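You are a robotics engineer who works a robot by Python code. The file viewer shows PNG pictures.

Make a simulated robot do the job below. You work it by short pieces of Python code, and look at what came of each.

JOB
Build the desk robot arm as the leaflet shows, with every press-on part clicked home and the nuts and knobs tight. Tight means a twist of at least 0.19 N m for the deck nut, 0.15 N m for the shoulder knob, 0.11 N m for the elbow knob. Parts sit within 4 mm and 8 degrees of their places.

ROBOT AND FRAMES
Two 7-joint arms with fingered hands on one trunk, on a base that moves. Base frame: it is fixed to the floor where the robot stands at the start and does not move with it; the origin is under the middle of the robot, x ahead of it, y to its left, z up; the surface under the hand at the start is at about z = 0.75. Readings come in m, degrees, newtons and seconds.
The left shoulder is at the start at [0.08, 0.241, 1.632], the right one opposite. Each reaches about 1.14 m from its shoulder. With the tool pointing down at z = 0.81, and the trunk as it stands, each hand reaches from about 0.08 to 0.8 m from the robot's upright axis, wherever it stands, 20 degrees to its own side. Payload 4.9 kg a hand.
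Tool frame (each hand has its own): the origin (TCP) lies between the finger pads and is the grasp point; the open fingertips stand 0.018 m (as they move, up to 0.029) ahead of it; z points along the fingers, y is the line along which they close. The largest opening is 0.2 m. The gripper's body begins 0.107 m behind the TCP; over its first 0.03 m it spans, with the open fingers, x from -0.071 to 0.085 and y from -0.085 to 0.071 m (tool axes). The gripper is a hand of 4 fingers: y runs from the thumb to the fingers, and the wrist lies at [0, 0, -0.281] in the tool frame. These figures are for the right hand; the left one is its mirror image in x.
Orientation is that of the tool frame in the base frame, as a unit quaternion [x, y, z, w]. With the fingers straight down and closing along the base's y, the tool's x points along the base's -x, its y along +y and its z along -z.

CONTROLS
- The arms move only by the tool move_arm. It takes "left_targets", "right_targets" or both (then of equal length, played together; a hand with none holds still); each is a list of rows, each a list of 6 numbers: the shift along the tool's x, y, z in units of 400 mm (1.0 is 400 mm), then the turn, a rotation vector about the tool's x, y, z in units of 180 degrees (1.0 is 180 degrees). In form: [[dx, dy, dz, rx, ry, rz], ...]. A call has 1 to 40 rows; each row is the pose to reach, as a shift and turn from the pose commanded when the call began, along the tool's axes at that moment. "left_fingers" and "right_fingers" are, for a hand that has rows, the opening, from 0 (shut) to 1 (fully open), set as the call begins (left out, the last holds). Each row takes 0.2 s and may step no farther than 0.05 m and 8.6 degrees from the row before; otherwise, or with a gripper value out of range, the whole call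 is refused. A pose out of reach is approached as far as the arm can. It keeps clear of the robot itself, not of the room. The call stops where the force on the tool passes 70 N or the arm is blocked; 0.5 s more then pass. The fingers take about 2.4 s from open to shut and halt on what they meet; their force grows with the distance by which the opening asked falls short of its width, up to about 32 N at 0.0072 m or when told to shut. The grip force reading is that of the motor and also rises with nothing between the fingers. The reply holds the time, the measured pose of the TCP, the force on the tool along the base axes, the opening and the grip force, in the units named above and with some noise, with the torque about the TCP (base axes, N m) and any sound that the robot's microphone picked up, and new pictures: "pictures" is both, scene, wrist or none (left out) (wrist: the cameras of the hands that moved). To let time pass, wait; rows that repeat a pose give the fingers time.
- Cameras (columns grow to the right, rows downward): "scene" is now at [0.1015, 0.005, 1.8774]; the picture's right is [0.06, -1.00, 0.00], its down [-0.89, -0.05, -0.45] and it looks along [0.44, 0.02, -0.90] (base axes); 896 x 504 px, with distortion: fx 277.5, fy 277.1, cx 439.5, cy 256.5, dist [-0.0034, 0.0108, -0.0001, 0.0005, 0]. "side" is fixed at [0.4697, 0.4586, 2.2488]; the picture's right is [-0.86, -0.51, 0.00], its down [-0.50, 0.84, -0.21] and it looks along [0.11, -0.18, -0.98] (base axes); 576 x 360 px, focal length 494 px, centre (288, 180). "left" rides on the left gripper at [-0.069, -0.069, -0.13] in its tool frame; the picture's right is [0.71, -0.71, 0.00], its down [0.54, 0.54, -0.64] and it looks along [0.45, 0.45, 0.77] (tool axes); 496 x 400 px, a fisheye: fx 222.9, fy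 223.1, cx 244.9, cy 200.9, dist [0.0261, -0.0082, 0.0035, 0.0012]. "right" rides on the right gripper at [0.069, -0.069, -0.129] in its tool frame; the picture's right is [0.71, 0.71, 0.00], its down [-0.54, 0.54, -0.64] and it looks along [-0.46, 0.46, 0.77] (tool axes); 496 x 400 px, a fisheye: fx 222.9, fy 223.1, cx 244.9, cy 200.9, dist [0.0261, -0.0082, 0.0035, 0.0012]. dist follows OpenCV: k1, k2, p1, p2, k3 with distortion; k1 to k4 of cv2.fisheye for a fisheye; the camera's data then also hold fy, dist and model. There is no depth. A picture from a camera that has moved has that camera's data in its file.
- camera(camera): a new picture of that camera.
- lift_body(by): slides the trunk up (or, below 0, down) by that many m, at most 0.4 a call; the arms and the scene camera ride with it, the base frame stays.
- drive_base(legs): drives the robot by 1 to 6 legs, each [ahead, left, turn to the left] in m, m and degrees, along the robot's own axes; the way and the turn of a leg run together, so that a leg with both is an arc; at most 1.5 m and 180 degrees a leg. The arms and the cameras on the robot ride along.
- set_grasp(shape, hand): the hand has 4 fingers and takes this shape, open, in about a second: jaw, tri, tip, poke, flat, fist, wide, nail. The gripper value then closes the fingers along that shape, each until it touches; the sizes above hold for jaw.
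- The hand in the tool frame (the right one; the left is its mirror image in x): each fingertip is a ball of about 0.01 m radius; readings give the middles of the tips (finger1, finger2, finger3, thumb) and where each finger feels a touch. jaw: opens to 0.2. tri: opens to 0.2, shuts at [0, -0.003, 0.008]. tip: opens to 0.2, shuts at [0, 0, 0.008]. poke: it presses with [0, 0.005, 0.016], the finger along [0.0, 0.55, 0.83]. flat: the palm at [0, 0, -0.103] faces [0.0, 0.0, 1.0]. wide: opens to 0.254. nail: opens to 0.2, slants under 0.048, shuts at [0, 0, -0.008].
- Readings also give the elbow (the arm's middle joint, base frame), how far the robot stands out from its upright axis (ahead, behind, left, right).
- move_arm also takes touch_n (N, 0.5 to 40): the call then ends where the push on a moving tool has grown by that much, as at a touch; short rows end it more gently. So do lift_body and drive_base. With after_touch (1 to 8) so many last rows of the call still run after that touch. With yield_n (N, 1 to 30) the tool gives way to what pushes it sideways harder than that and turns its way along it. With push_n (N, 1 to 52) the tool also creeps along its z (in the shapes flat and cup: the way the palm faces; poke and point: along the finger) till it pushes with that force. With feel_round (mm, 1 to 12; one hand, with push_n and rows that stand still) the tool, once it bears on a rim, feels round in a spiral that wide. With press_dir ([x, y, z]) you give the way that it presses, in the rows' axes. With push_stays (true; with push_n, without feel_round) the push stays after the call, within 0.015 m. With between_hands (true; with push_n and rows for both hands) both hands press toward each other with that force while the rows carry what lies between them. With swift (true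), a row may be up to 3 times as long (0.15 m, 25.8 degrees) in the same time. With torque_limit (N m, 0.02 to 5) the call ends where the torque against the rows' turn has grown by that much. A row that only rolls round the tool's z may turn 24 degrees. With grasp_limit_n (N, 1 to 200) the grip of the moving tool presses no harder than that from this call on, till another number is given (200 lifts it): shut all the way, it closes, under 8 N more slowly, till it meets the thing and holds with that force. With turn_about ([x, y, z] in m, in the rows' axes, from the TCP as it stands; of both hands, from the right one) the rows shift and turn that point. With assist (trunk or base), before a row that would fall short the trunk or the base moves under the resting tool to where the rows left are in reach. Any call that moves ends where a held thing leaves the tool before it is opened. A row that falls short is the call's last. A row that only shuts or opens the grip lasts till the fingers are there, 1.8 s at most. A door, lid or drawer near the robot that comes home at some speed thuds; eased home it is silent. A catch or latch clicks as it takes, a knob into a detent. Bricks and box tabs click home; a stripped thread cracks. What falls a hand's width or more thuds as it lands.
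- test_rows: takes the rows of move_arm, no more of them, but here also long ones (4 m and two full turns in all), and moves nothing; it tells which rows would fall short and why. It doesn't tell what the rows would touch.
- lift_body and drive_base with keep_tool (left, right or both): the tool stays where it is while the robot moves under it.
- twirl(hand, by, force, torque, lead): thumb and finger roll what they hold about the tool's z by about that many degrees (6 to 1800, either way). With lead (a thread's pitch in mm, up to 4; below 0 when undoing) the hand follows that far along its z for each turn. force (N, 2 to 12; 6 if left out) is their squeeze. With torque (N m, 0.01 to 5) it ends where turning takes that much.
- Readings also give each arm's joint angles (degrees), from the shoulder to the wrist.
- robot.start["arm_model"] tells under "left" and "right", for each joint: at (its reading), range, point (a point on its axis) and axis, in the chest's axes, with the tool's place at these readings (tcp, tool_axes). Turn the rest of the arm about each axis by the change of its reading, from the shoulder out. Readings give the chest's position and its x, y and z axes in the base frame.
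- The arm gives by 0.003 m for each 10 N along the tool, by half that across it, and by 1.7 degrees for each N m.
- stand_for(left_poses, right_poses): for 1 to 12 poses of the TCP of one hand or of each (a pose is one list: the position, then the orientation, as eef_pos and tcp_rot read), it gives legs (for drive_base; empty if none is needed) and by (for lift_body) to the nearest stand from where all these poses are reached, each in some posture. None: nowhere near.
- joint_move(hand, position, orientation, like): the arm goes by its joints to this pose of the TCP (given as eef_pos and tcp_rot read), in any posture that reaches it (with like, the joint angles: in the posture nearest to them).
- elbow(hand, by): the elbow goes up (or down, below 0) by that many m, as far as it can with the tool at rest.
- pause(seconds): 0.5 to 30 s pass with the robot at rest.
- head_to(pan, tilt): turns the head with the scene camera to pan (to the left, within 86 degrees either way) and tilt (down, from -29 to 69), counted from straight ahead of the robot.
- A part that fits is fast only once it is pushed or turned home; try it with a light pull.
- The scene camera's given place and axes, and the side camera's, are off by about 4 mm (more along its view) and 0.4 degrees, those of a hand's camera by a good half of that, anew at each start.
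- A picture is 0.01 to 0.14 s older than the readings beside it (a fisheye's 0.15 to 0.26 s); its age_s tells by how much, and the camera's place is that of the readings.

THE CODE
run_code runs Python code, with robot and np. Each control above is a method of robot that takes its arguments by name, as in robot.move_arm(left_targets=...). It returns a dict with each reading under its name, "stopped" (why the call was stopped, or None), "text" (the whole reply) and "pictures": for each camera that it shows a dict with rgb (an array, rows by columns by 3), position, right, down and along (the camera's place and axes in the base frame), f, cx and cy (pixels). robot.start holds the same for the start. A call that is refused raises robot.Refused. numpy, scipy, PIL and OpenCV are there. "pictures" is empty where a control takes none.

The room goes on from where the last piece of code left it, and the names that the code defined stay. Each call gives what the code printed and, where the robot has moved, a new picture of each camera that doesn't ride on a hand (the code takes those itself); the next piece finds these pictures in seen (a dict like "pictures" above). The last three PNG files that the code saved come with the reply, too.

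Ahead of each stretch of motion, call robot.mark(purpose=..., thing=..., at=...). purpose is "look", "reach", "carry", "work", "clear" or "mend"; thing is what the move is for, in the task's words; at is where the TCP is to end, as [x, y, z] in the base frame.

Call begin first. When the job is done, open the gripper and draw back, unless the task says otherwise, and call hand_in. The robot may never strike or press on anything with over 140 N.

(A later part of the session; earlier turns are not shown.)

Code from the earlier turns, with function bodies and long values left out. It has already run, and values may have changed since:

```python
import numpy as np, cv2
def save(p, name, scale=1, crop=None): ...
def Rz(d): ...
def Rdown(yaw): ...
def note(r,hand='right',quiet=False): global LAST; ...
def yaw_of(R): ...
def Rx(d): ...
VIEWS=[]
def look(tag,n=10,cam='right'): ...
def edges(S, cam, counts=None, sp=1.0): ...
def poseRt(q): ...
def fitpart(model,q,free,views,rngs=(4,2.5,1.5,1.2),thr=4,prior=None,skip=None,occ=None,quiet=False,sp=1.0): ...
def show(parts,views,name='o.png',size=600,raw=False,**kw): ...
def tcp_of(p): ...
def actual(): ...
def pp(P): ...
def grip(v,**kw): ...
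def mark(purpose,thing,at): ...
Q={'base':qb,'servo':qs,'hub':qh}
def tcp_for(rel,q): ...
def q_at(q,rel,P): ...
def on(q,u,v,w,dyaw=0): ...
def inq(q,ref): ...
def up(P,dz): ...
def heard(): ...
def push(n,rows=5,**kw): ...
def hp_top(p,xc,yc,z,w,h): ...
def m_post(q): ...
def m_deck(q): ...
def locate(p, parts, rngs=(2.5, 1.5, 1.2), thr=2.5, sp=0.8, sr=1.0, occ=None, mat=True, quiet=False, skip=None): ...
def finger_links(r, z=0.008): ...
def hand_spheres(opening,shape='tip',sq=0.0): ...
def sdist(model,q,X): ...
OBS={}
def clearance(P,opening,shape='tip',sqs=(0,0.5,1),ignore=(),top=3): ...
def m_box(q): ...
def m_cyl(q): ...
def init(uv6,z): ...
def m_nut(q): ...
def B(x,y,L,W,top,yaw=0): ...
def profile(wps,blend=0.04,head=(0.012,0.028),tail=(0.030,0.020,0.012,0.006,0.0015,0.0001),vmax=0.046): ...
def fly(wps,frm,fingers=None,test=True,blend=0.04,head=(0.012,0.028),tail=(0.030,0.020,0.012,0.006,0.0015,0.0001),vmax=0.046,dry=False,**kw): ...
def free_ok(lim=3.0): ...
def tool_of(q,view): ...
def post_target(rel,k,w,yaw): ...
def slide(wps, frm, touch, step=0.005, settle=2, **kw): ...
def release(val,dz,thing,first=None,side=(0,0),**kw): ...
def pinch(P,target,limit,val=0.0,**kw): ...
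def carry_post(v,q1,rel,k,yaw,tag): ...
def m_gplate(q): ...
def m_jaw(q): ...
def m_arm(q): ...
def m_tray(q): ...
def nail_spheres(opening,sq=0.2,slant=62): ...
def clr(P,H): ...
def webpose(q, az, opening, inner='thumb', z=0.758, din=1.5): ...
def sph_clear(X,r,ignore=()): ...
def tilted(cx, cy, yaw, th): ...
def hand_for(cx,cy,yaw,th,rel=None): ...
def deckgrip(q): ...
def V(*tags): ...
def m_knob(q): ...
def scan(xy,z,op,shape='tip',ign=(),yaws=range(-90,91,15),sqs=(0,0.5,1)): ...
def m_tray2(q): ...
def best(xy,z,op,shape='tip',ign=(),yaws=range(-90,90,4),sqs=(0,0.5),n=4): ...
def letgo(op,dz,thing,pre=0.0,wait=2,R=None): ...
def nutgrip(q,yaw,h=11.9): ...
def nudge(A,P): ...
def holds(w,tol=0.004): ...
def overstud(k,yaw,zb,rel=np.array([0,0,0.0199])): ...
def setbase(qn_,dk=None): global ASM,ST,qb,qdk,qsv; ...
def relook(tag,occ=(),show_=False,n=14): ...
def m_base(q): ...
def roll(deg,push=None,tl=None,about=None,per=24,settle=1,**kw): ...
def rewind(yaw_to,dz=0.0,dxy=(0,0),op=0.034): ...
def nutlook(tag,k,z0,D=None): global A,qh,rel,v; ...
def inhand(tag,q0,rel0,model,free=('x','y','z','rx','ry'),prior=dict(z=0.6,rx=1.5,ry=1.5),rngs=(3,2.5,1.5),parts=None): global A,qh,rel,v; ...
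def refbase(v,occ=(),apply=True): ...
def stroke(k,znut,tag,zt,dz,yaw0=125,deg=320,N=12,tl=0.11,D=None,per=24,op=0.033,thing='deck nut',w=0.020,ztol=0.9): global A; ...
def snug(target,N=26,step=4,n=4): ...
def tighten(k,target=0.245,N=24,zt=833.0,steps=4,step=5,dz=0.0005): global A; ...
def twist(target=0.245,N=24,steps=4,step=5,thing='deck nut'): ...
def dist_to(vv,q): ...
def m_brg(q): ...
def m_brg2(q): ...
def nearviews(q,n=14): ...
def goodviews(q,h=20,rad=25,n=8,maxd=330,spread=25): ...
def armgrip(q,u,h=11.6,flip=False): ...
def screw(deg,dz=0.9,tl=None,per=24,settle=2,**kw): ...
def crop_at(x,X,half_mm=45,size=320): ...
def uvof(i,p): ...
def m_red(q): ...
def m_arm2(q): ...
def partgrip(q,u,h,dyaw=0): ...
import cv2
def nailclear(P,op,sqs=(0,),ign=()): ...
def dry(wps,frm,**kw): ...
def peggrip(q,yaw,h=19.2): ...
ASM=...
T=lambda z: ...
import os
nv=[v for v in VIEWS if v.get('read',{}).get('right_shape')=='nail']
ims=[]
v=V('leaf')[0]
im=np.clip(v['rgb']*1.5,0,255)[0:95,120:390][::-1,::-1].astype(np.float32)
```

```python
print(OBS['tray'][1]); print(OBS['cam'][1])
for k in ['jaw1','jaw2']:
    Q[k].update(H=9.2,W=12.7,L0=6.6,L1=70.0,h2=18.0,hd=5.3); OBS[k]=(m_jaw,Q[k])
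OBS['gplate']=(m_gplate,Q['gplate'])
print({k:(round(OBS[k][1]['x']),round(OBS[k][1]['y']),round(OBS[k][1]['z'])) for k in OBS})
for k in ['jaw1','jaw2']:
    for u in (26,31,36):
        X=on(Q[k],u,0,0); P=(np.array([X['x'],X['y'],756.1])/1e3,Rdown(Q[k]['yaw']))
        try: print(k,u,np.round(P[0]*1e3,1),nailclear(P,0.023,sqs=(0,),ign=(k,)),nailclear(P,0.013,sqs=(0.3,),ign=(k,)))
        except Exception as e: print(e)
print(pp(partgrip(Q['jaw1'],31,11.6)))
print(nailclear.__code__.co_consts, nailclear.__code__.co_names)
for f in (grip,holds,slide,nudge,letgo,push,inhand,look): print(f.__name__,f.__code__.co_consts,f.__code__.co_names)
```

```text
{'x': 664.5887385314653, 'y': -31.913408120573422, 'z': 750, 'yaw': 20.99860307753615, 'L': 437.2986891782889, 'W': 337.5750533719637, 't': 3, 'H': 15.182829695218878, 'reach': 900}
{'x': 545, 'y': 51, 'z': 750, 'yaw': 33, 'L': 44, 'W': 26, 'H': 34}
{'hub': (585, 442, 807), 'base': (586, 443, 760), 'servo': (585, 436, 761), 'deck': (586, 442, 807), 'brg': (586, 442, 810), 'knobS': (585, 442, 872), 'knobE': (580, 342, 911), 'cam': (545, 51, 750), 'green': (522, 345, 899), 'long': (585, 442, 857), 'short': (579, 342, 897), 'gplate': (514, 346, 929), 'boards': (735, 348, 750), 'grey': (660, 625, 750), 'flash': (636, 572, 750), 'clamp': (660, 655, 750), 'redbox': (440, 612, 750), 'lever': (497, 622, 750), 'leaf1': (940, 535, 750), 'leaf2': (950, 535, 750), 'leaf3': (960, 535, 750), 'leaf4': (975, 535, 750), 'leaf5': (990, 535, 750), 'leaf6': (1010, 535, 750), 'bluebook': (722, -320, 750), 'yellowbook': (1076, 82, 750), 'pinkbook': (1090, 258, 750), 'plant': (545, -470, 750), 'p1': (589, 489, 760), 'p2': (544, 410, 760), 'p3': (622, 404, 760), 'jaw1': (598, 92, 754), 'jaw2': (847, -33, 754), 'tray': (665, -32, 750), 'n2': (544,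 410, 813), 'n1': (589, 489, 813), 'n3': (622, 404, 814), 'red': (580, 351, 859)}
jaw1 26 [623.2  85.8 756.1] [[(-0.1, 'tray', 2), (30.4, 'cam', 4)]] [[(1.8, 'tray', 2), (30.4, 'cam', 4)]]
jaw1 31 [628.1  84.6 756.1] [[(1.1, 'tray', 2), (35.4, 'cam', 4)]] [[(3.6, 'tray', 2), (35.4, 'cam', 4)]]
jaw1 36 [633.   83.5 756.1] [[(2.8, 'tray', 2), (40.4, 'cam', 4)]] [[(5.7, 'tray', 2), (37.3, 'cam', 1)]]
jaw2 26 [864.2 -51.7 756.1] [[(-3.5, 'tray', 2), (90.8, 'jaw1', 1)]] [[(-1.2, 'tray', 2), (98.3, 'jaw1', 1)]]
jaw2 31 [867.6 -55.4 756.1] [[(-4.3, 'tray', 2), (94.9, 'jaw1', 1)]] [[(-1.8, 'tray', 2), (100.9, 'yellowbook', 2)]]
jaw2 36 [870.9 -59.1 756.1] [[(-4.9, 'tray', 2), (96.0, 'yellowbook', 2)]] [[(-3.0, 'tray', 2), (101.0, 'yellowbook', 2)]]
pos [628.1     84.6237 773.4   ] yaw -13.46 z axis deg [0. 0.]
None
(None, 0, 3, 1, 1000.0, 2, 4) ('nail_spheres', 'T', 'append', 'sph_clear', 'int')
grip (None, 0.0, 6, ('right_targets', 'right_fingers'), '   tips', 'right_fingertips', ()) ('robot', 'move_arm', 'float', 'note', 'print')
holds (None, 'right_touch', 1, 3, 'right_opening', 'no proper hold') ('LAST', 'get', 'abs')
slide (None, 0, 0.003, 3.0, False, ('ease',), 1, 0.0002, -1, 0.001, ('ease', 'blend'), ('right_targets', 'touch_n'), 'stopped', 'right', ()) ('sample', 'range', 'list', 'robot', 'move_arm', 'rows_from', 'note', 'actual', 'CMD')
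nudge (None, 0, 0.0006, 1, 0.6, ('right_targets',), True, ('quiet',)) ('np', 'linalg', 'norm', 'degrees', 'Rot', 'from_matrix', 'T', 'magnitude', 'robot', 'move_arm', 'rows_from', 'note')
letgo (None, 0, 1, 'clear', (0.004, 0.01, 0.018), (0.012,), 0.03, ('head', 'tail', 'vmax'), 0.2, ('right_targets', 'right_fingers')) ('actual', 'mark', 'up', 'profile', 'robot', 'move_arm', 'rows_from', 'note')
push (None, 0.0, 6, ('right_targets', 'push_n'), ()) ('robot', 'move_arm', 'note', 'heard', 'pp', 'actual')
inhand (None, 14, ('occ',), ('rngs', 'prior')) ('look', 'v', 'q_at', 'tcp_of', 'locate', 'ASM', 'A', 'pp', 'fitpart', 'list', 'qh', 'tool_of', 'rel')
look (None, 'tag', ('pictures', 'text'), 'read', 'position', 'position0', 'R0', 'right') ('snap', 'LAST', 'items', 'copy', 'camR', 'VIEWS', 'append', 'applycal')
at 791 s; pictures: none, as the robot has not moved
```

```python
for t in ['deck%d'%i for i in list(range(0,4))+list(range(21,31))]+['nutC1','nutC2','nutC3','nutA1','nutA2','nutB2','nutB3','brg1','brg2','brg3','ke1','ke2','ke3','gp1','gp2','gp3','gp4']:
    r=V(t)[0]['read']; f=np.array(r['right_fingertips']); 
    print(t,r['t'],r['right_shape'],r['right_eef_pos'],r['right_force'],r['right_opening'],r['right_grip_force'],np.round(f[[1,3],2]*1e3,1),[None if c is None else np.round((np.array(c)-f[i])*1e3,1).tolist() for i,c in enumerate(r.get('right_touch') or [])])
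for k in ['jaw1','jaw2']:
    for u in (26,31,36):
        P=partgrip(Q[k],u,11.2)
        print(k,u,'tip',clearance(P,0.022,sqs=(0,),ignore=(k,),top=2),clearance(P,0.012,sqs=(0.3,),ignore=(k,),top=2))
    for dy in (90,):
        P=partgrip(Q[k],31.7,11.2,dy); print(k,'lengthwise',clearance(P,0.088,sqs=(0,),ignore=(k,),top=2),clearance(P,0.075,sqs=(0.3,),ignore=(k,),top=2))
```

```text
deck0 102.3 jaw [0.747, 0.005, 0.7968] [-0.8, 0.5, -0.5] 0.1262 0.0 [7.5 7.8] []
deck1 106.2 jaw [0.7489, 0.0052, 0.7758] [-1.3, -1.4, 11.9] 0.0996 7.1 [6.9 8.3] [[-4.5, -1.4, 6.8], [0.2, -2.8, 6.8], [3.2, -0.5, 8.0], [-0.2, 4.7, 5.7]]
deck2 111.0 jaw [0.7494, 0.0066, 0.7718] [-0.3, 0.8, 6.0] 0.1042 5.3 [7.2 8.4] [[-5.5, -1.0, 4.2], [0.1, -7.5, 3.9], [6.5, -1.6, 4.0], [-1.5, 6.5, 2.9]]
deck3 113.3 jaw [0.7476, 0.0059, 0.7828] [-0.1, -0.4, 0.6] 0.1214 0.0 [8.2 8.6] []
deck21 161.0 tip [0.7945, 0.0297, 0.8169] [0.1, -1.1, 0.0] 0.1972 0.1 [8.5 9.1] []
deck22 164.4 tip [0.795, 0.0299, 0.7914] [0.0, 0.3, 0.3] 0.1238 0.1 [8.3 8.1] []
deck23 166.1 tip [0.7923, 0.0299, 0.7749] [0.6, 0.3, 0.3] 0.1238 0.1 [8.3 8.1] []
deck24 168.1 tip [0.7937, 0.0297, 0.7741] [-0.2, -0.4, -0.8] 0.1056 23.7 [7.9 7.8] [None, [-0.5, -7.0, -0.2], None, [-0.1, 7.1, -0.2]]
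deck25 169.7 tip [0.7947, 0.0283, 0.7986] [0.2, -0.4, -0.9] 0.1056 24.1 [7.9 7.8] [None, [0.0, -6.0, 0.1], None, [-0.1, 6.9, 0.5]]
deck26 173.3 tip [0.5859, 0.445, 0.8381] [0.1, 0.4, -0.5] 0.1055 23.8 [7.9 7.8] [None, [-1.1, -6.2, 0.4], None, [-0.7, 6.6, 0.0]]
deck27 174.5 tip [0.5895, 0.445, 0.8336] [-0.7, 0.3, -1.7] 0.1055 23.5 [7.9 7.8] [None, [-1.2, -5.8, 0.7], None, [-0.4, 6.5, 0.3]]
deck28 176.2 tip [0.5888, 0.4447, 0.8244] [-0.6, -0.8, -0.8] 0.1055 23.7 [8.6 7.8] [None, [0.4, -6.6, -1.3], None, [0.2, 6.8, -0.2]]
deck29 177.9 tip [0.5886, 0.4464, 0.8174] [-1.1, 0.1, 0.2] 0.1055 24.3 [7.8 7.8] [None, [-0.2, -7.2, 0.5], None, [0.4, 6.4, 0.1]]
deck30 178.8 tip [0.5888, 0.4458, 0.8151] [-1.7, 0.0, 7.2] 0.1055 24.0 [6.  7.8] [None, [1.1, -6.5, 0.7], None, [-0.2, 6.9, -0.9]]
nutC1 187.3 tip [0.4804, 0.0523, 0.7748] [0.4, 0.5, 0.9] 0.0323 0.0 [7.3 7.8] []
nutC2 192.9 tip [0.5459, 0.4089, 0.8483] [0.4, -0.2, -0.2] 0.0214 14.3 [7.9 6.2] [None, [-0.8, -6.6, 0.4], None, [0.7, 7.1, 0.9]]
nutC3 194.5 tip [0.5466, 0.4106, 0.8407] [-0.3, -0.1, -0.2] 0.0217 14.3 [7.6 6.2] [None, [0.6, -6.6, 0.9], None, [1.3, 6.7, 1.3]]
nutA1 315.9 jaw [0.5881, 0.4897, 0.8459] [0.6, 0.2, 0.3] 0.0204 12.0 [7.6 8.4] [[-7.4, -1.7, -0.5], [1.1, -6.9, -0.4], [6.4, -0.4, 0.2], [-1.2, 5.7, -0.6]]
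nutA2 317.7 jaw [0.5884, 0.4898, 0.8369] [-1.6, 1.0, 0.8] 0.0207 11.8 [7.6 8.4] [[-6.8, -0.7, -0.3], [1.3, -6.9, 0.3], [6.2, -0.7, -0.4], [-1.9, 7.6, -0.9]]
nutB2 405.0 tip [0.6217, 0.4039, 0.8446] [0.4, 0.2, -1.0] 0.0202 12.0 [8.1 8.4] [None, [0.3, -7.3, 0.2], None, [-0.6, 7.0, -0.5]]
nutB3 406.5 tip [0.6238, 0.404, 0.8423] [-0.1, -0.8, 1.7] 0.0201 11.7 [8.1 8.4] [None, [0.8, -7.4, -0.1], None, [-1.2, 6.8, -0.5]]
brg1 499.8 tip [0.7698, 0.1352, 0.7739] [0.3, 1.0, 0.2] 0.0533 0.1 [7.6 7.6] []
brg2 505.4 tip [0.5866, 0.4427, 0.8414] [-0.5, -0.5, -1.3] 0.0388 12.2 [8.  8.3] [None, [0.3, -6.1, -0.4], None, [0.3, 6.8, -0.4]]
brg3 505.4 tip [0.5866, 0.4427, 0.8414] [-0.5, -0.5, -1.3] 0.0388 12.2 [8.  8.3] [None, [0.3, -6.1, -0.4], None, [0.3, 6.8, -0.4]]
ke1 677.7 tip [0.8105, -0.1263, 0.7745] [0.1, 0.1, -0.7] 0.0392 0.0 [8.1 8.2] []
ke2 687.3 tip [0.5779, 0.3403, 0.9434] [0.6, 0.1, -0.2] 0.0232 11.5 [6.6 7.4] [None, [0.4, -7.7, 0.2], None, [0.8, 7.5, 0.1]]
ke3 689.4 tip [0.5804, 0.343, 0.9309] [-0.1, 0.1, 1.9] 0.0234 12.4 [6.6 7.4] [None, [-0.2, -7.6, 0.6], None, [-0.5, 7.9, -0.7]]
gp1 778.1 tip [0.6327, -0.1476, 0.7811] [-0.4, 0.0, 0.9] 0.021 0.1 [8.8 7.8] [None, None, None, [2.8, -0.5, 11.5]]
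gp2 780.3 tip [0.6322, -0.1467, 0.7995] [-0.5, -0.1, -0.7] 0.0053 14.2 [6.1 7.5] [None, [1.0, -5.9, 2.0], None, [-0.3, 6.8, 0.7]]
gp3 786.7 tip [0.5136, 0.3138, 0.9671] [-0.5, -0.1, -0.4] 0.0052 13.9 [6.1 7.5] [None, [0.8, -5.7, 2.2], None, [-0.4, 8.0, 0.4]]
gp4 787.5 tip [0.5101, 0.3144, 0.9634] [-0.6, 0.0, -0.2] 0.0052 13.9 [6.1 7.5] [None, [0.7, -5.7, 2.0], None, [-0.1, 7.6, 0.9]]
jaw1 26 tip [('tray', (9.4, 2)), ('cam', (30.1, 4))] [('tray', (12.2, 2)), ('cam', (30.5, 4))]
jaw1 31 tip [('tray', (11.7, 2)), ('cam', (35.0, 4))] [('tray', (13.9, 2)), ('cam', (35.4, 4))]
jaw1 36 tip [('tray', (13.9, 2)), ('cam', (40.0, 4))] [('tray', (15.8, 2)), ('cam', (40.3, 4))]
jaw1 lengthwise [('tray', (2.8, 2)), ('cam', (14.1, 2))] [('tray', (6.2, 2)), ('cam', (14.9, 2))]
jaw2 26 tip [('tray', (3.0, 2)), ('jaw1', (93.2, 1))] [('tray', (6.4, 2)), ('jaw1', (99.5, 1))]
jaw2 31 tip [('tray', (1.6, 2)), ('jaw1', (97.2, 1))] [('tray', (4.9, 2)), ('jaw1', (103.6, 1))]
jaw2 36 tip [('tray', (-0.0, 2)), ('yellowbook', (101.0, 2))] [('tray', (3.3, 2)), ('yellowbook', (104.1, 2))]
jaw2 lengthwise [('tray', (3.7, 4)), ('yellowbook', (24.6, 3))] [('tray', (5.9, 4)), ('yellowbook', (33.9, 3))]
at 791 s; pictures: none, as the robot has not moved
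```

```python
A=actual(); print(pp(A))
ASM.append((m_gplate,Q['gplate'])) if not any(m is m_gplate for m,_ in ASM) else None
def jawgrip(q,u,z):
    X=on(q,u,0,0); return (np.array([X['x'],X['y'],z])/1e3,Rdown(q['yaw']))
G=jawgrip(Q['jaw1'],32,756.1)
wps=[(np.array([0.565,0.205,0.99]),Rdown(-105)),(np.array([0.625,0.092,0.86]),Rdown(-22)),up(G,0.019)]
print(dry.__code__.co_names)
poses=fly(wps,A,dry=True)
for i,P in enumerate(poses):
    if i%2==0 or i==len(poses)-1: print(i,np.round(P[0]*1e3),round(yaw_of(P[1])),clearance(P,0.2 if i<4 else 0.1 if i<10 else 0.023,sqs=(0,),top=2))
# placement reach test
T1=on(Q['gplate'],22.8,-19.06,7.8); print(T1)
Pp=jawgrip(T1,32,939.3); print(pp(Pp)); print(nailclear(Pp,0.013,sqs=(1,),ign=()),nailclear(Pp,0.02,sqs=(0,),ign=()))
```

```text
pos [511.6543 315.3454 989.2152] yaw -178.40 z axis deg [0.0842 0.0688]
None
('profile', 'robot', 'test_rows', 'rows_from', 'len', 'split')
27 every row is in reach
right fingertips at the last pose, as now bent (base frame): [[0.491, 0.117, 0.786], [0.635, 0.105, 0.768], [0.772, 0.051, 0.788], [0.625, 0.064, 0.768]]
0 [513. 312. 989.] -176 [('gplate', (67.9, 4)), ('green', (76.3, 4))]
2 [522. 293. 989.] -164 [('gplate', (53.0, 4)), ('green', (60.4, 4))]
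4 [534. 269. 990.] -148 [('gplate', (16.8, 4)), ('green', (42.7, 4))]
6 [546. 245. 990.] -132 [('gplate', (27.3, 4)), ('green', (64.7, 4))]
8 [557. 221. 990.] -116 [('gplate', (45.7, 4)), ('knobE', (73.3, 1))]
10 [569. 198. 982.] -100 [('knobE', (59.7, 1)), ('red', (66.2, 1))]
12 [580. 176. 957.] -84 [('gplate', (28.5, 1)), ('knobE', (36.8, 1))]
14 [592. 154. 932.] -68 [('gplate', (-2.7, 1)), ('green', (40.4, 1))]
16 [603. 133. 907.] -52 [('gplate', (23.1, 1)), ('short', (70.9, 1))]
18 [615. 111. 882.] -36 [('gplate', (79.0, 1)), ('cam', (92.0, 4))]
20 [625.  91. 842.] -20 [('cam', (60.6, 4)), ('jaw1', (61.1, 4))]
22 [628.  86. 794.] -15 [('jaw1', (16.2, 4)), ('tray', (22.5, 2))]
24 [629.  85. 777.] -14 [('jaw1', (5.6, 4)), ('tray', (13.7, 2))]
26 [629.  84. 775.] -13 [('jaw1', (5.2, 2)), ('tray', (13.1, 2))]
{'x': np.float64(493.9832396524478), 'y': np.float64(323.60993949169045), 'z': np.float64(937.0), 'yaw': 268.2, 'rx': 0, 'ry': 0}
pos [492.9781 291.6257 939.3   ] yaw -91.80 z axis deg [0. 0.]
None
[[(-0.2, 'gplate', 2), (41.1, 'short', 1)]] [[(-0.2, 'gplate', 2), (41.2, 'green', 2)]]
at 791 s; pictures: scene, side
```

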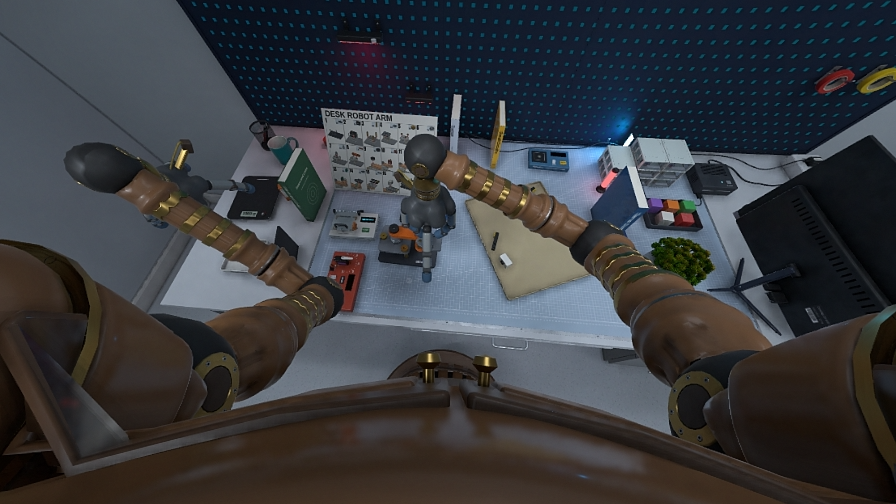

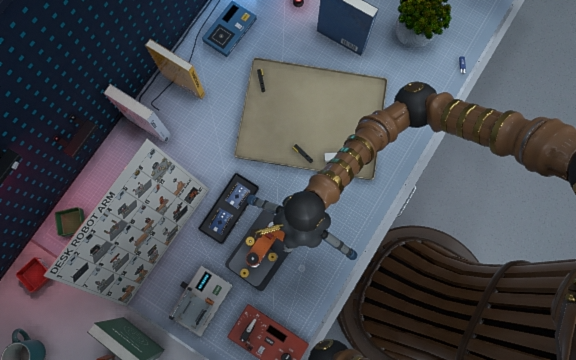

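```python
wps=[(np.array([0.602,0.125,0.995]),Rdown(-68)),(np.array([0.627,0.087,0.89]),Rdown(-22)),up(G,0.019)]
poses=fly(wps,A,dry=True)
mn=[]
for i,P in enumerate(poses):
    c=min((clearance(P,op,sqs=(0,),top=1)[0] for op in ([0.2,0.15] if i<5 else [0.15,0.1,0.05] if i<10 else [0.06,0.023])),key=lambda x:x[1][0]); mn.append((i,c[0],c[1][0]))
print(mn)
```

```text
27 every row is in reach
right fingertips at the last pose, as now bent (base frame): [[0.491, 0.117, 0.786], [0.635, 0.105, 0.768], [0.772, 0.051, 0.788], [0.625, 0.064, 0.768]]
[(0, 'gplate', 48.7), (1, 'gplate', 43.4), (2, 'gplate', 37.4), (3, 'gplate', 34.5), (4, 'gplate', 25.3), (5, 'gplate', 23.9), (6, 'gplate', 31.5), (7, 'gplate', 40.2), (8, 'gplate', 54.0), (9, 'knobE', 73.6), (10, 'knobE', 73.0), (11, 'gplate', 67.8), (12, 'gplate', 61.3), (13, 'gplate', 61.5), (14, 'gplate', 56.6), (15, 'gplate', 51.4), (16, 'gplate', 58.1), (17, 'gplate', 75.8), (18, 'gplate', 99.2), (19, 'cam', 93.8), (20, 'cam', 58.5), (21, 'tray', 33.0), (22, 'tray', 14.6), (23, 'tray', 5.3), (24, 'tray', 1.4), (25, 'tray', 0.6), (26, 'tray', 0.6)]
at 791 s; pictures: scene, side
```

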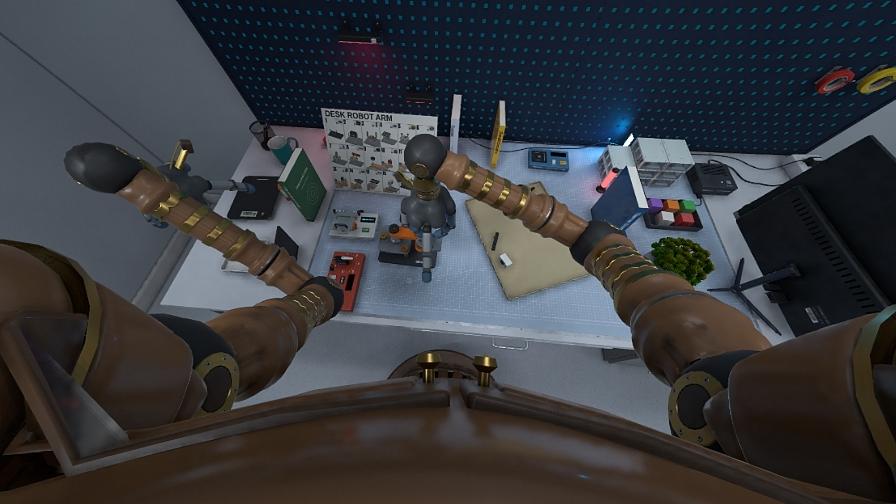

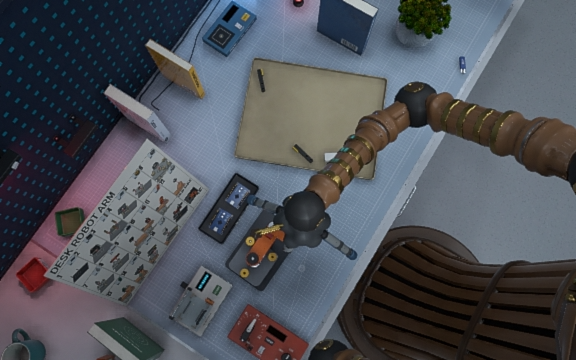

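```python
mark('reach','jaw',G[0])
note(robot.set_grasp(shape='nail',hand='right'))
A=actual()
fly(wps,A,fingers=0.11)
v=look('j0',12); locate(v,[],occ=None); A=tcp_of(v); print(pp(A))
qj=fitpart(m_jaw,Q['jaw1'],['x','y','yaw'],[v],rngs=(3,2.5,1.5))
qt=fitpart(m_tray,OBS['tray'][1],['x','y','yaw'],[v],rngs=(3,2.5,1.5))
show([(m_jaw,qj)],[v],name='a.png',size=800)
save(np.clip(v['rgb']*1.4,0,255),'b.png',2)
print(LAST['right_fingertips'])
```

```text
t 792.3 stop: None pos [0.513  0.3143 0.9887] yaw -178.51 tilt 0.00 F [-0.6, 0.2, 0.2] M [-0.03, 0.02, 0.02] open 0.1886 grip 0.1
t 797.8 stop: None pos [0.6311 0.0839 0.7763] yaw -13.10 tilt 0.26 F [-0.1, -0.1, -0.4] M [-0.01, 0.01, 0.01] open 0.0221 grip 0.1
    right joints allow a turn about the tool's z of : [220.0, -160.0]
locate j0 [-0.2   0.1   1.29 -0.27  0.54  0.73] sd [0.17 0.15 0.15 0.69 0.38 0.5 ] n [] 175
pos [629.8803  84.4132 776.5779] yaw -13.18 z axis deg [-0.2809 -0.2242]
None
x=598.01(0.05) y=92.26(0.05) yaw=-13.64(0.07) | n [287] mad px 0.18
x=664.88(0.12) y=-31.68(0.05) yaw=20.90(0.02) | n [1403] mad px 0.31
[[0.1458, 0.0002, -0.0123], [-0.0002, 0.0212, -0.008], [-0.1431, -0.0008, -0.011], [0.0004, -0.0207, -0.0069]]
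at 798 s; pictures: scene, side, a.png, b.png
```

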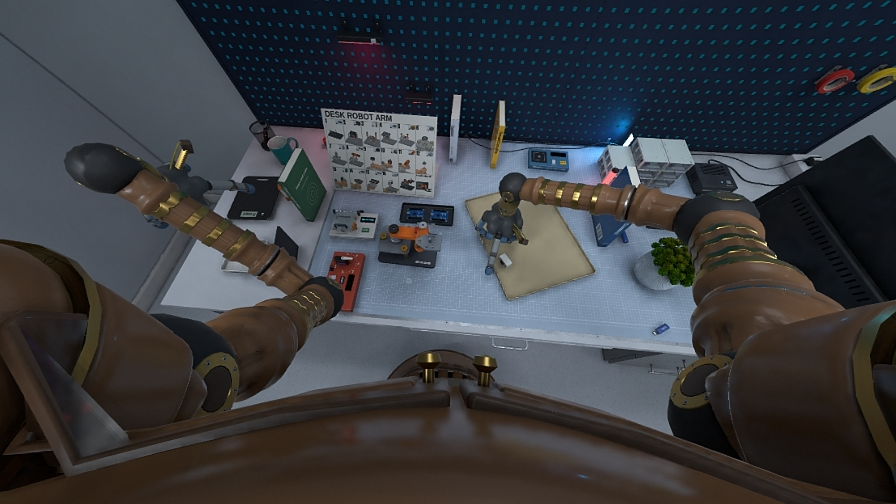

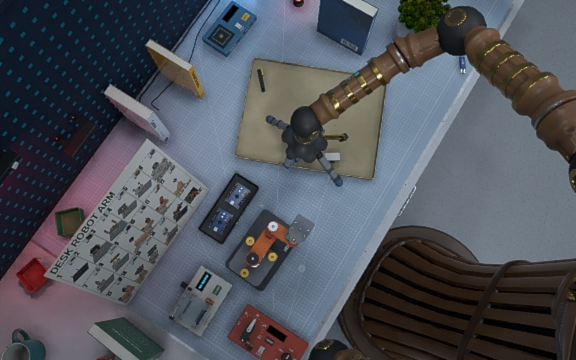

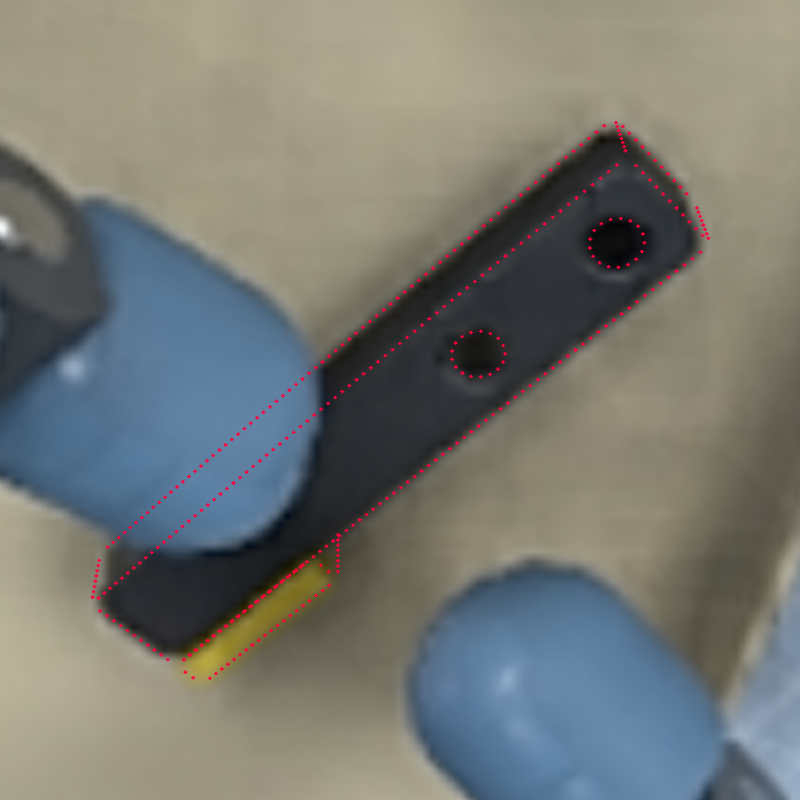

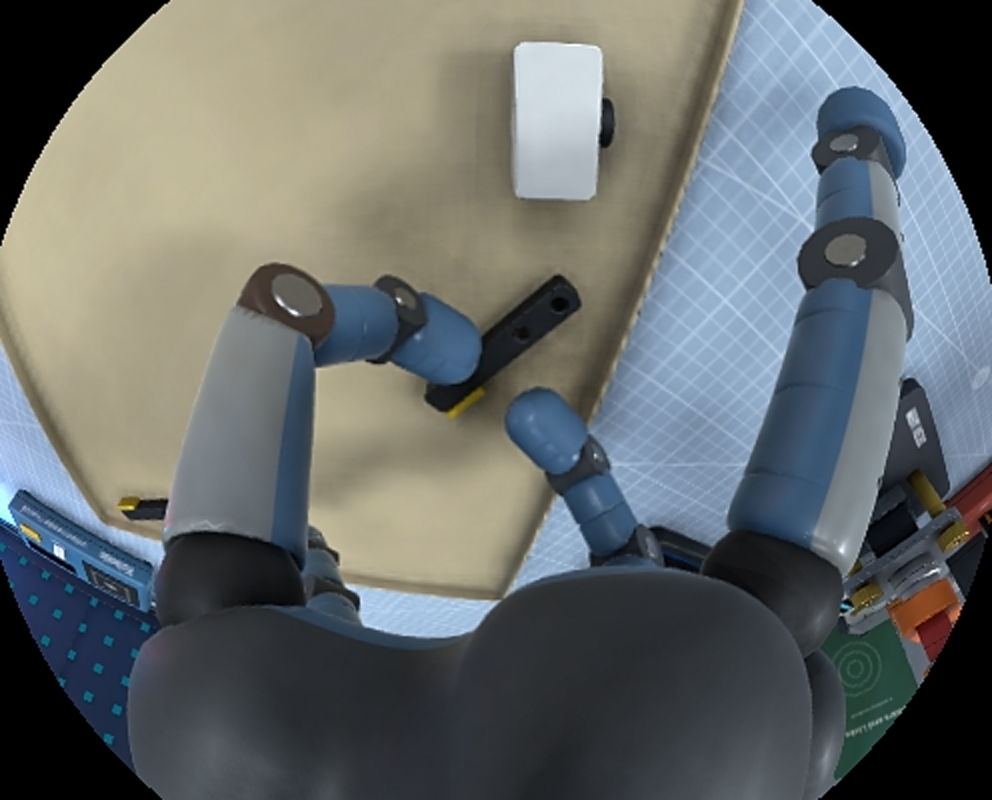

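```python
Q['jaw1']=qj; OBS['jaw1']=(m_jaw,qj)
X=on(qj,31.5,-0.7,0); G=(np.array([X['x'],X['y'],755.3])/1e3,Rdown(qj['yaw']))
mark('reach','jaw',G[0])
slide([up(G,0.011),G],A,3.0)
v=look('j1',10); locate(v,[],occ=None); A=tcp_of(v); print(pp(A))
q2=fitpart(m_jaw,qj,['x','y','yaw'],[v],rngs=(3,2.5,1.5)); tool_of(q2,v)
show([(m_jaw,q2)],[v],name='a.png',size=700)
print(LAST['right_fingertips'],LAST.get('right_touch'))
```

```text
t 799.9 stop: None pos [0.6283 0.0839 0.7545] yaw -13.67 tilt 0.47 F [0.5, -0.7, 2.8] M [0.07, 0.02, -0.04] open 0.0222 grip 0.1
    right_touch : [None, [0.0052, 0.0526, -0.0099], None, [-0.0003, -0.0211, 0.0011]]
    right joints allow a turn about the tool's z of : [220.0, -160.0]
locate j1 [ 0.12  0.76  0.56 -0.67  0.08 -0.72] sd [0.22 0.2  0.24 0.78 0.83 0.68] n [] 86
pos [628.6359  84.0635 755.5932] yaw -13.83 z axis deg [0.0994 0.3212]
None
x=598.00(0.05) y=92.15(0.04) yaw=-13.66(0.06) | n [330] mad px 0.22
in hand mm [31.6853  0.5189  1.7853] axis [-0.0198  0.3356] yaw rel 0.16
[[0.1458, 0.0002, -0.0123], [-0.0007, 0.0197, -0.0086], [-0.1431, -0.0008, -0.011], [0.0004, -0.0207, -0.0069]] [None, [0.0052, 0.0526, -0.0099], None, [-0.0003, -0.0211, 0.0011]]
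at 800 s; pictures: scene, side, a.png
```

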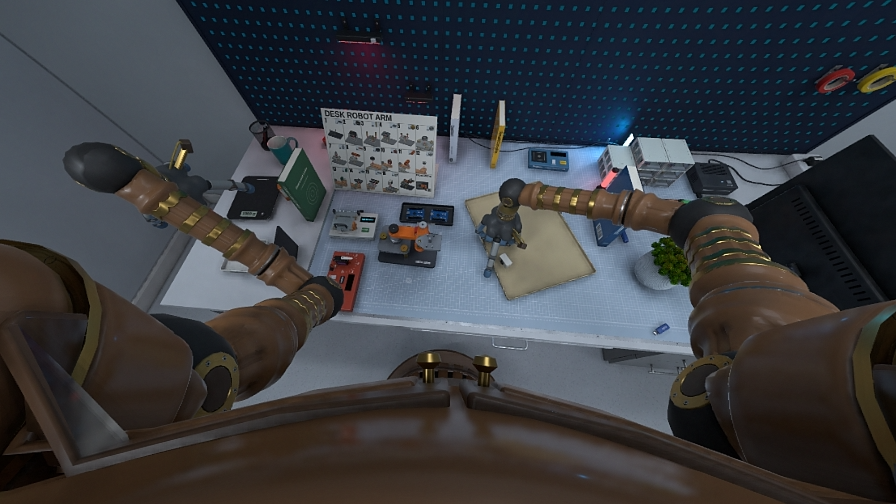

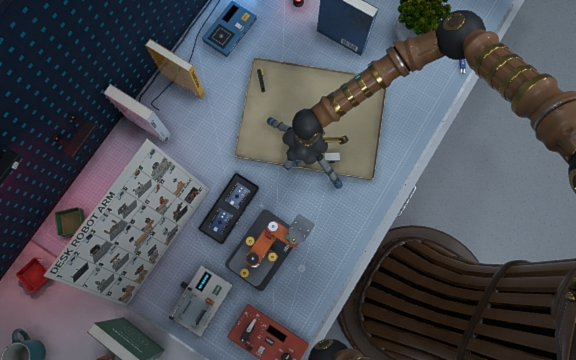

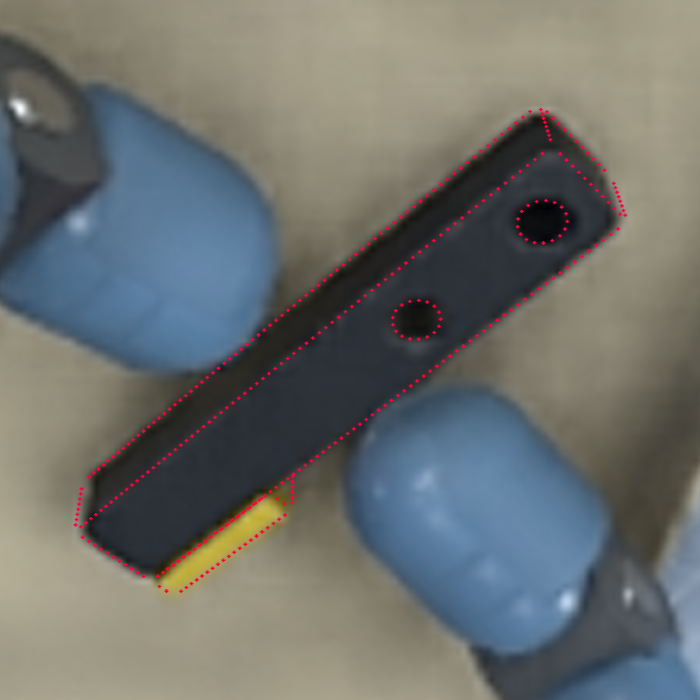

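```python
mark('reach','jaw',A[0])
r=robot.move_arm(right_targets=[[0.0]*6],right_fingers=0.0,grasp_limit_n=6,push_n=3); note(r); print(r['right_fingertips'])
t=r.get('right_touch')
if t and t[1] is not None and t[3] is not None and r['right_opening']>0.007:
    B=actual(); T1=on(Q['gplate'],22.8,-19.06,7.8)
    mark('carry','jaw',jawgrip(T1,31.7,939.3)[0])
    rows=[[0,0,-d/0.4,0,0,0] for d in (0.005,0.013,0.021,0.029,0.034,0.035)]
    r=robot.move_arm(right_targets=rows); note(r); print(r['right_fingertips'])
    v=look('j2',10); locate(v,[],occ=None); A=tcp_of(v); print(pp(A))
    rel0=(np.array([0.0317,0,0.0018]),Rdown(0).T@Rz(0.15))
    q0=q_at(q2,rel0,A)
    qh=fitpart(m_jaw,q0,['x','y','z','yaw','rx','ry'],[v],rngs=(3,2.5,1.5),prior={'z':0.8,'rx':2,'ry':3}); rel=tool_of(qh,v)
    show([(m_jaw,qh)],[v],name='a.png',size=700)
```

```text
t 800.6 stop: None pos [0.6285 0.0847 0.7557] yaw -13.67 tilt 0.26 F [0.8, 0.1, 2.8] M [0.07, 0.0, -0.01] open 0.0086 grip 5.2
    right_touch : [None, [0.0004, 0.0089, -0.0035], None, [0.0, -0.0079, -0.006]]
    right joints allow a turn about the tool's z of : [220.0, -160.0]
[[0.1458, 0.0002, -0.0123], [0.0004, 0.0151, -0.0065], [-0.1456, -0.0005, -0.0133], [0.0002, -0.0142, -0.0077]]
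t 802.6 stop: None pos [0.6284 0.0849 0.7895] yaw -13.67 tilt 0.26 F [0.1, -0.5, 0.4] M [-0.01, -0.01, -0.01] open 0.0111 grip 5.8
    right_touch : [None, [0.0, 0.0067, -0.0084], None, [-0.0004, -0.0075, -0.0085]]
    right joints allow a turn about the tool's z of : [220.0, -160.0]
[[0.1162, 0.0003, 0.0058], [0.0, 0.0144, -0.0094], [-0.116, 0.0003, 0.0046], [0.0001, -0.0145, -0.009]]
locate j2 [-0.05 -0.89 -0.38 -0.14  0.03  0.64] sd [0.18 0.16 0.14 0.65 0.35 0.47] n [] 237
pos [628.6814  83.7889 788.7092] yaw -13.71 z axis deg [0.1037 0.1495]
None
x=598.54(0.19) y=91.23(0.18) z=787.52(0.38) yaw=-13.94(0.15) rx=1.26(0.48) ry=-0.65(0.26) | n [274] mad px 0.21
in hand mm [31.0436  0.0827  1.1531] axis [ 0.2624 -1.2082] yaw rel -0.23
at 803 s; pictures: scene, side, a.png
```

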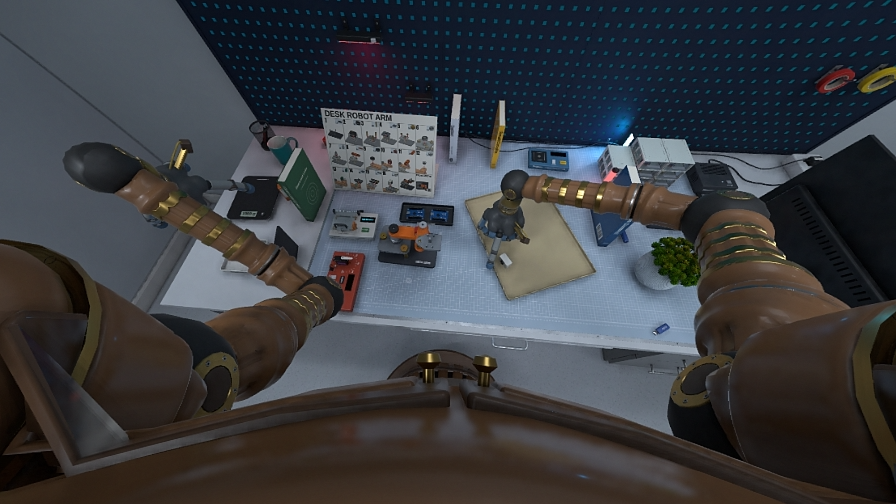

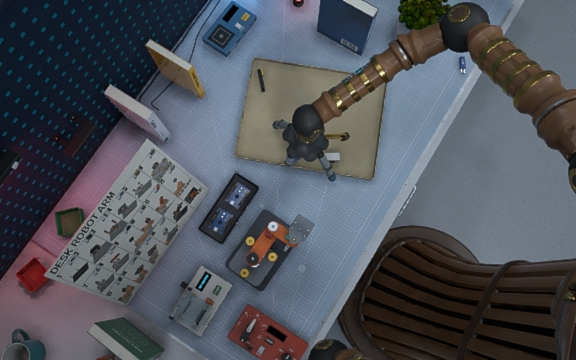

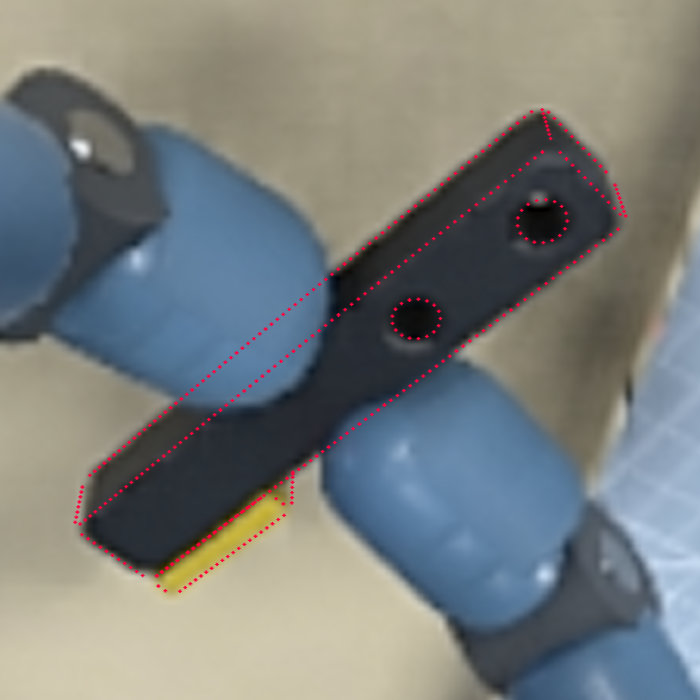

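```python
T1=on(Q['gplate'],22.8,-19.06,7.8); qT=dict(qh); qT.update(T1)
relp=(np.array([0.0312,0.0001,0.0012]),Rdown(0).T@Rz(-0.2))
Pp=tcp_for(relp,qT); print(pp(Pp))
wps=[(np.array([0.622,0.092,0.90]),Rdown(-22)),(np.array([0.585,0.145,0.99]),Rdown(-55)),(Pp[0]+[0.001,-0.002,0.052],Rdown(-90)),up(Pp,0.0145)]
poses=fly(wps,A,dry=True,blend=0.05)
OB1=OBS.pop('jaw1')
print([(i,nailclear(P,0.011,sqs=(1,))[0][0]) for i,P in enumerate(poses)])
def partclear(model,q,ign=()):
    R,t=poseRt(q); X=edges(model(q),np.array([0,0,500.]),sp=3)[0]@R.T+t
    return min((round(float(sdist(m,o,X).min()),1),n) for n,(m,o) in OBS.items() if n not in ign)
print([partclear(m_jaw,q_at(qh,relp,P)) for P in poses])
```

```text
pos [493.0121 292.4249 938.2   ] yaw -91.60 z axis deg [0. 0.]
None
17 every row is in reach
right fingertips at the last pose, as now bent (base frame): [[0.495, 0.409, 0.947], [0.506, 0.293, 0.962], [0.489, 0.177, 0.947], [0.477, 0.293, 0.962]]
[(0, (24.2, 'tray', 1)), (1, (51.5, 'tray', 1)), (2, (97.6, 'tray', 1)), (3, (118.3, 'gplate', 1)), (4, (91.7, 'gplate', 1)), (5, (67.5, 'gplate', 1)), (6, (50.9, 'gplate', 1)), (7, (38.4, 'gplate', 1)), (8, (19.3, 'gplate', 1)), (9, (27.4, 'gplate', 1)), (10, (42.7, 'gplate', 1)), (11, (37.3, 'gplate', 2)), (12, (21.0, 'gplate', 2)), (13, (12.4, 'gplate', 2)), (14, (9.5, 'gplate', 2)), (15, (8.8, 'gplate', 2)), (16, (8.8, 'gplate', 2))]
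[(39.3, 'tray'), (57.3, 'cam'), (96.5, 'cam'), (133.2, 'cam'), (147.3, 'gplate'), (131.5, 'gplate'), (118.7, 'gplate'), (97.9, 'gplate'), (70.2, 'gplate'), (53.3, 'gplate'), (34.6, 'gplate'), (31.8, 'gplate'), (17.9, 'gplate'), (9.7, 'gplate'), (8.6, 'gplate'), (7.4, 'gplate'), (7.4, 'gplate')]
at 803 s; pictures: scene, side
```

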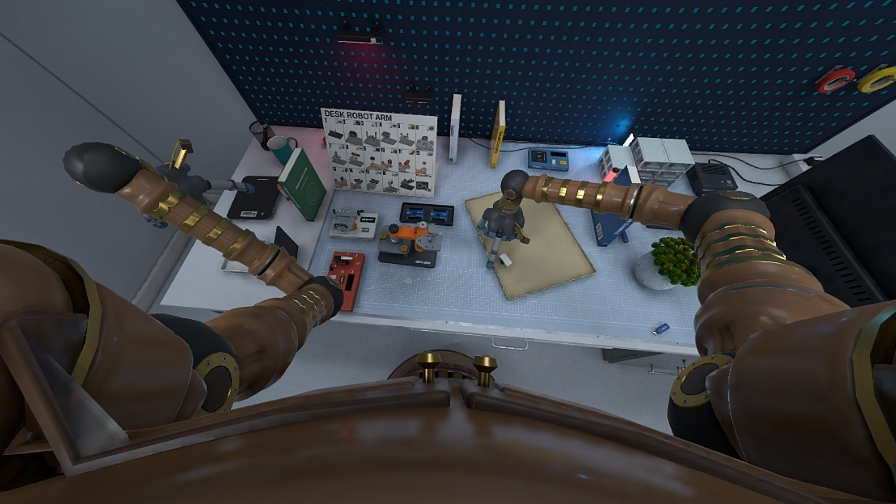

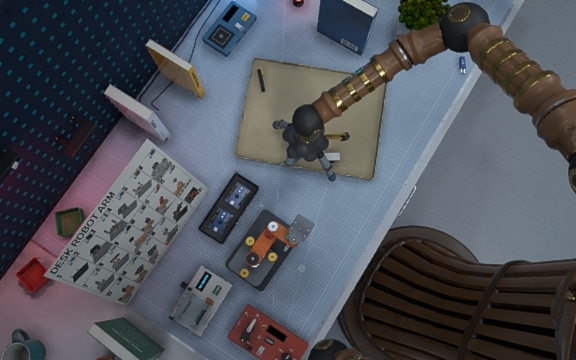

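```python
wps=[(np.array([0.622,0.092,0.91]),Rdown(-22)),(np.array([0.588,0.138,1.003]),Rdown(-55)),(Pp[0]+[0.001,-0.002,0.060],Rdown(-90)),up(Pp,0.0155)]
mark('carry','jaw',Pp[0])
fly(wps,A,blend=0.05,vmax=0.042,tail=(0.030,0.020,0.012,0.006,0.002,0.0005,0.0001))
print(LAST['right_fingertips'])
inhand('j3',qh,relp,m_jaw,free=('x','y','z','yaw','rx','ry'),prior={'z':0.5,'rx':2,'ry':3})
print(inq(qh,Q['gplate']))
show([(m_jaw,qh),(m_gplate,Q['gplate'])],[v],name='a.png',size=900)
show([(m_jaw,qh),(m_gplate,Q['gplate'])],[v],name='b.png',size=900,draw=False)
```

```text
t 807.3 stop: None pos [0.4926 0.2916 0.9545] yaw -91.78 tilt 0.23 F [0.8, 0.4, -0.8] M [-0.01, 0.0, 0.0] open 0.0112 grip 6.5
    right_touch : [None, [-0.0002, 0.0056, -0.0088], None, [-0.0012, -0.0075, -0.0098]]
    right joints allow a turn about the tool's z of : [90.0, -270.0]
[[0.1162, 0.0003, 0.0058], [0.0, 0.0144, -0.0094], [-0.116, 0.0003, 0.0046], [0.0001, -0.0145, -0.009]]
locate j3 [ 1.75  1.14  0.01  1.22  3.53 -3.73] sd [0.12 0.12 0.08 0.4  0.34 0.26] n [594, 495, 75, 148, 58, 135, 196, 62, 196, 73, 393] 383
pos [493.5856 292.9345 954.4294] yaw -91.50 z axis deg [0.0831 0.302 ]
x=494.25(0.16) y=324.04(0.12) z=953.65(0.30) yaw=-91.55(0.13) rx=0.38(0.22) ry=0.23(0.60) | n [260] mad px 0.18
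in hand mm [31.1095 -0.1509  0.9444] axis [-0.0648  0.3198] yaw rel -0.05
[ 22.3599 -18.8056  24.4499   0.2517]
at 807 s; pictures: scene, side, a.png, b.png
```

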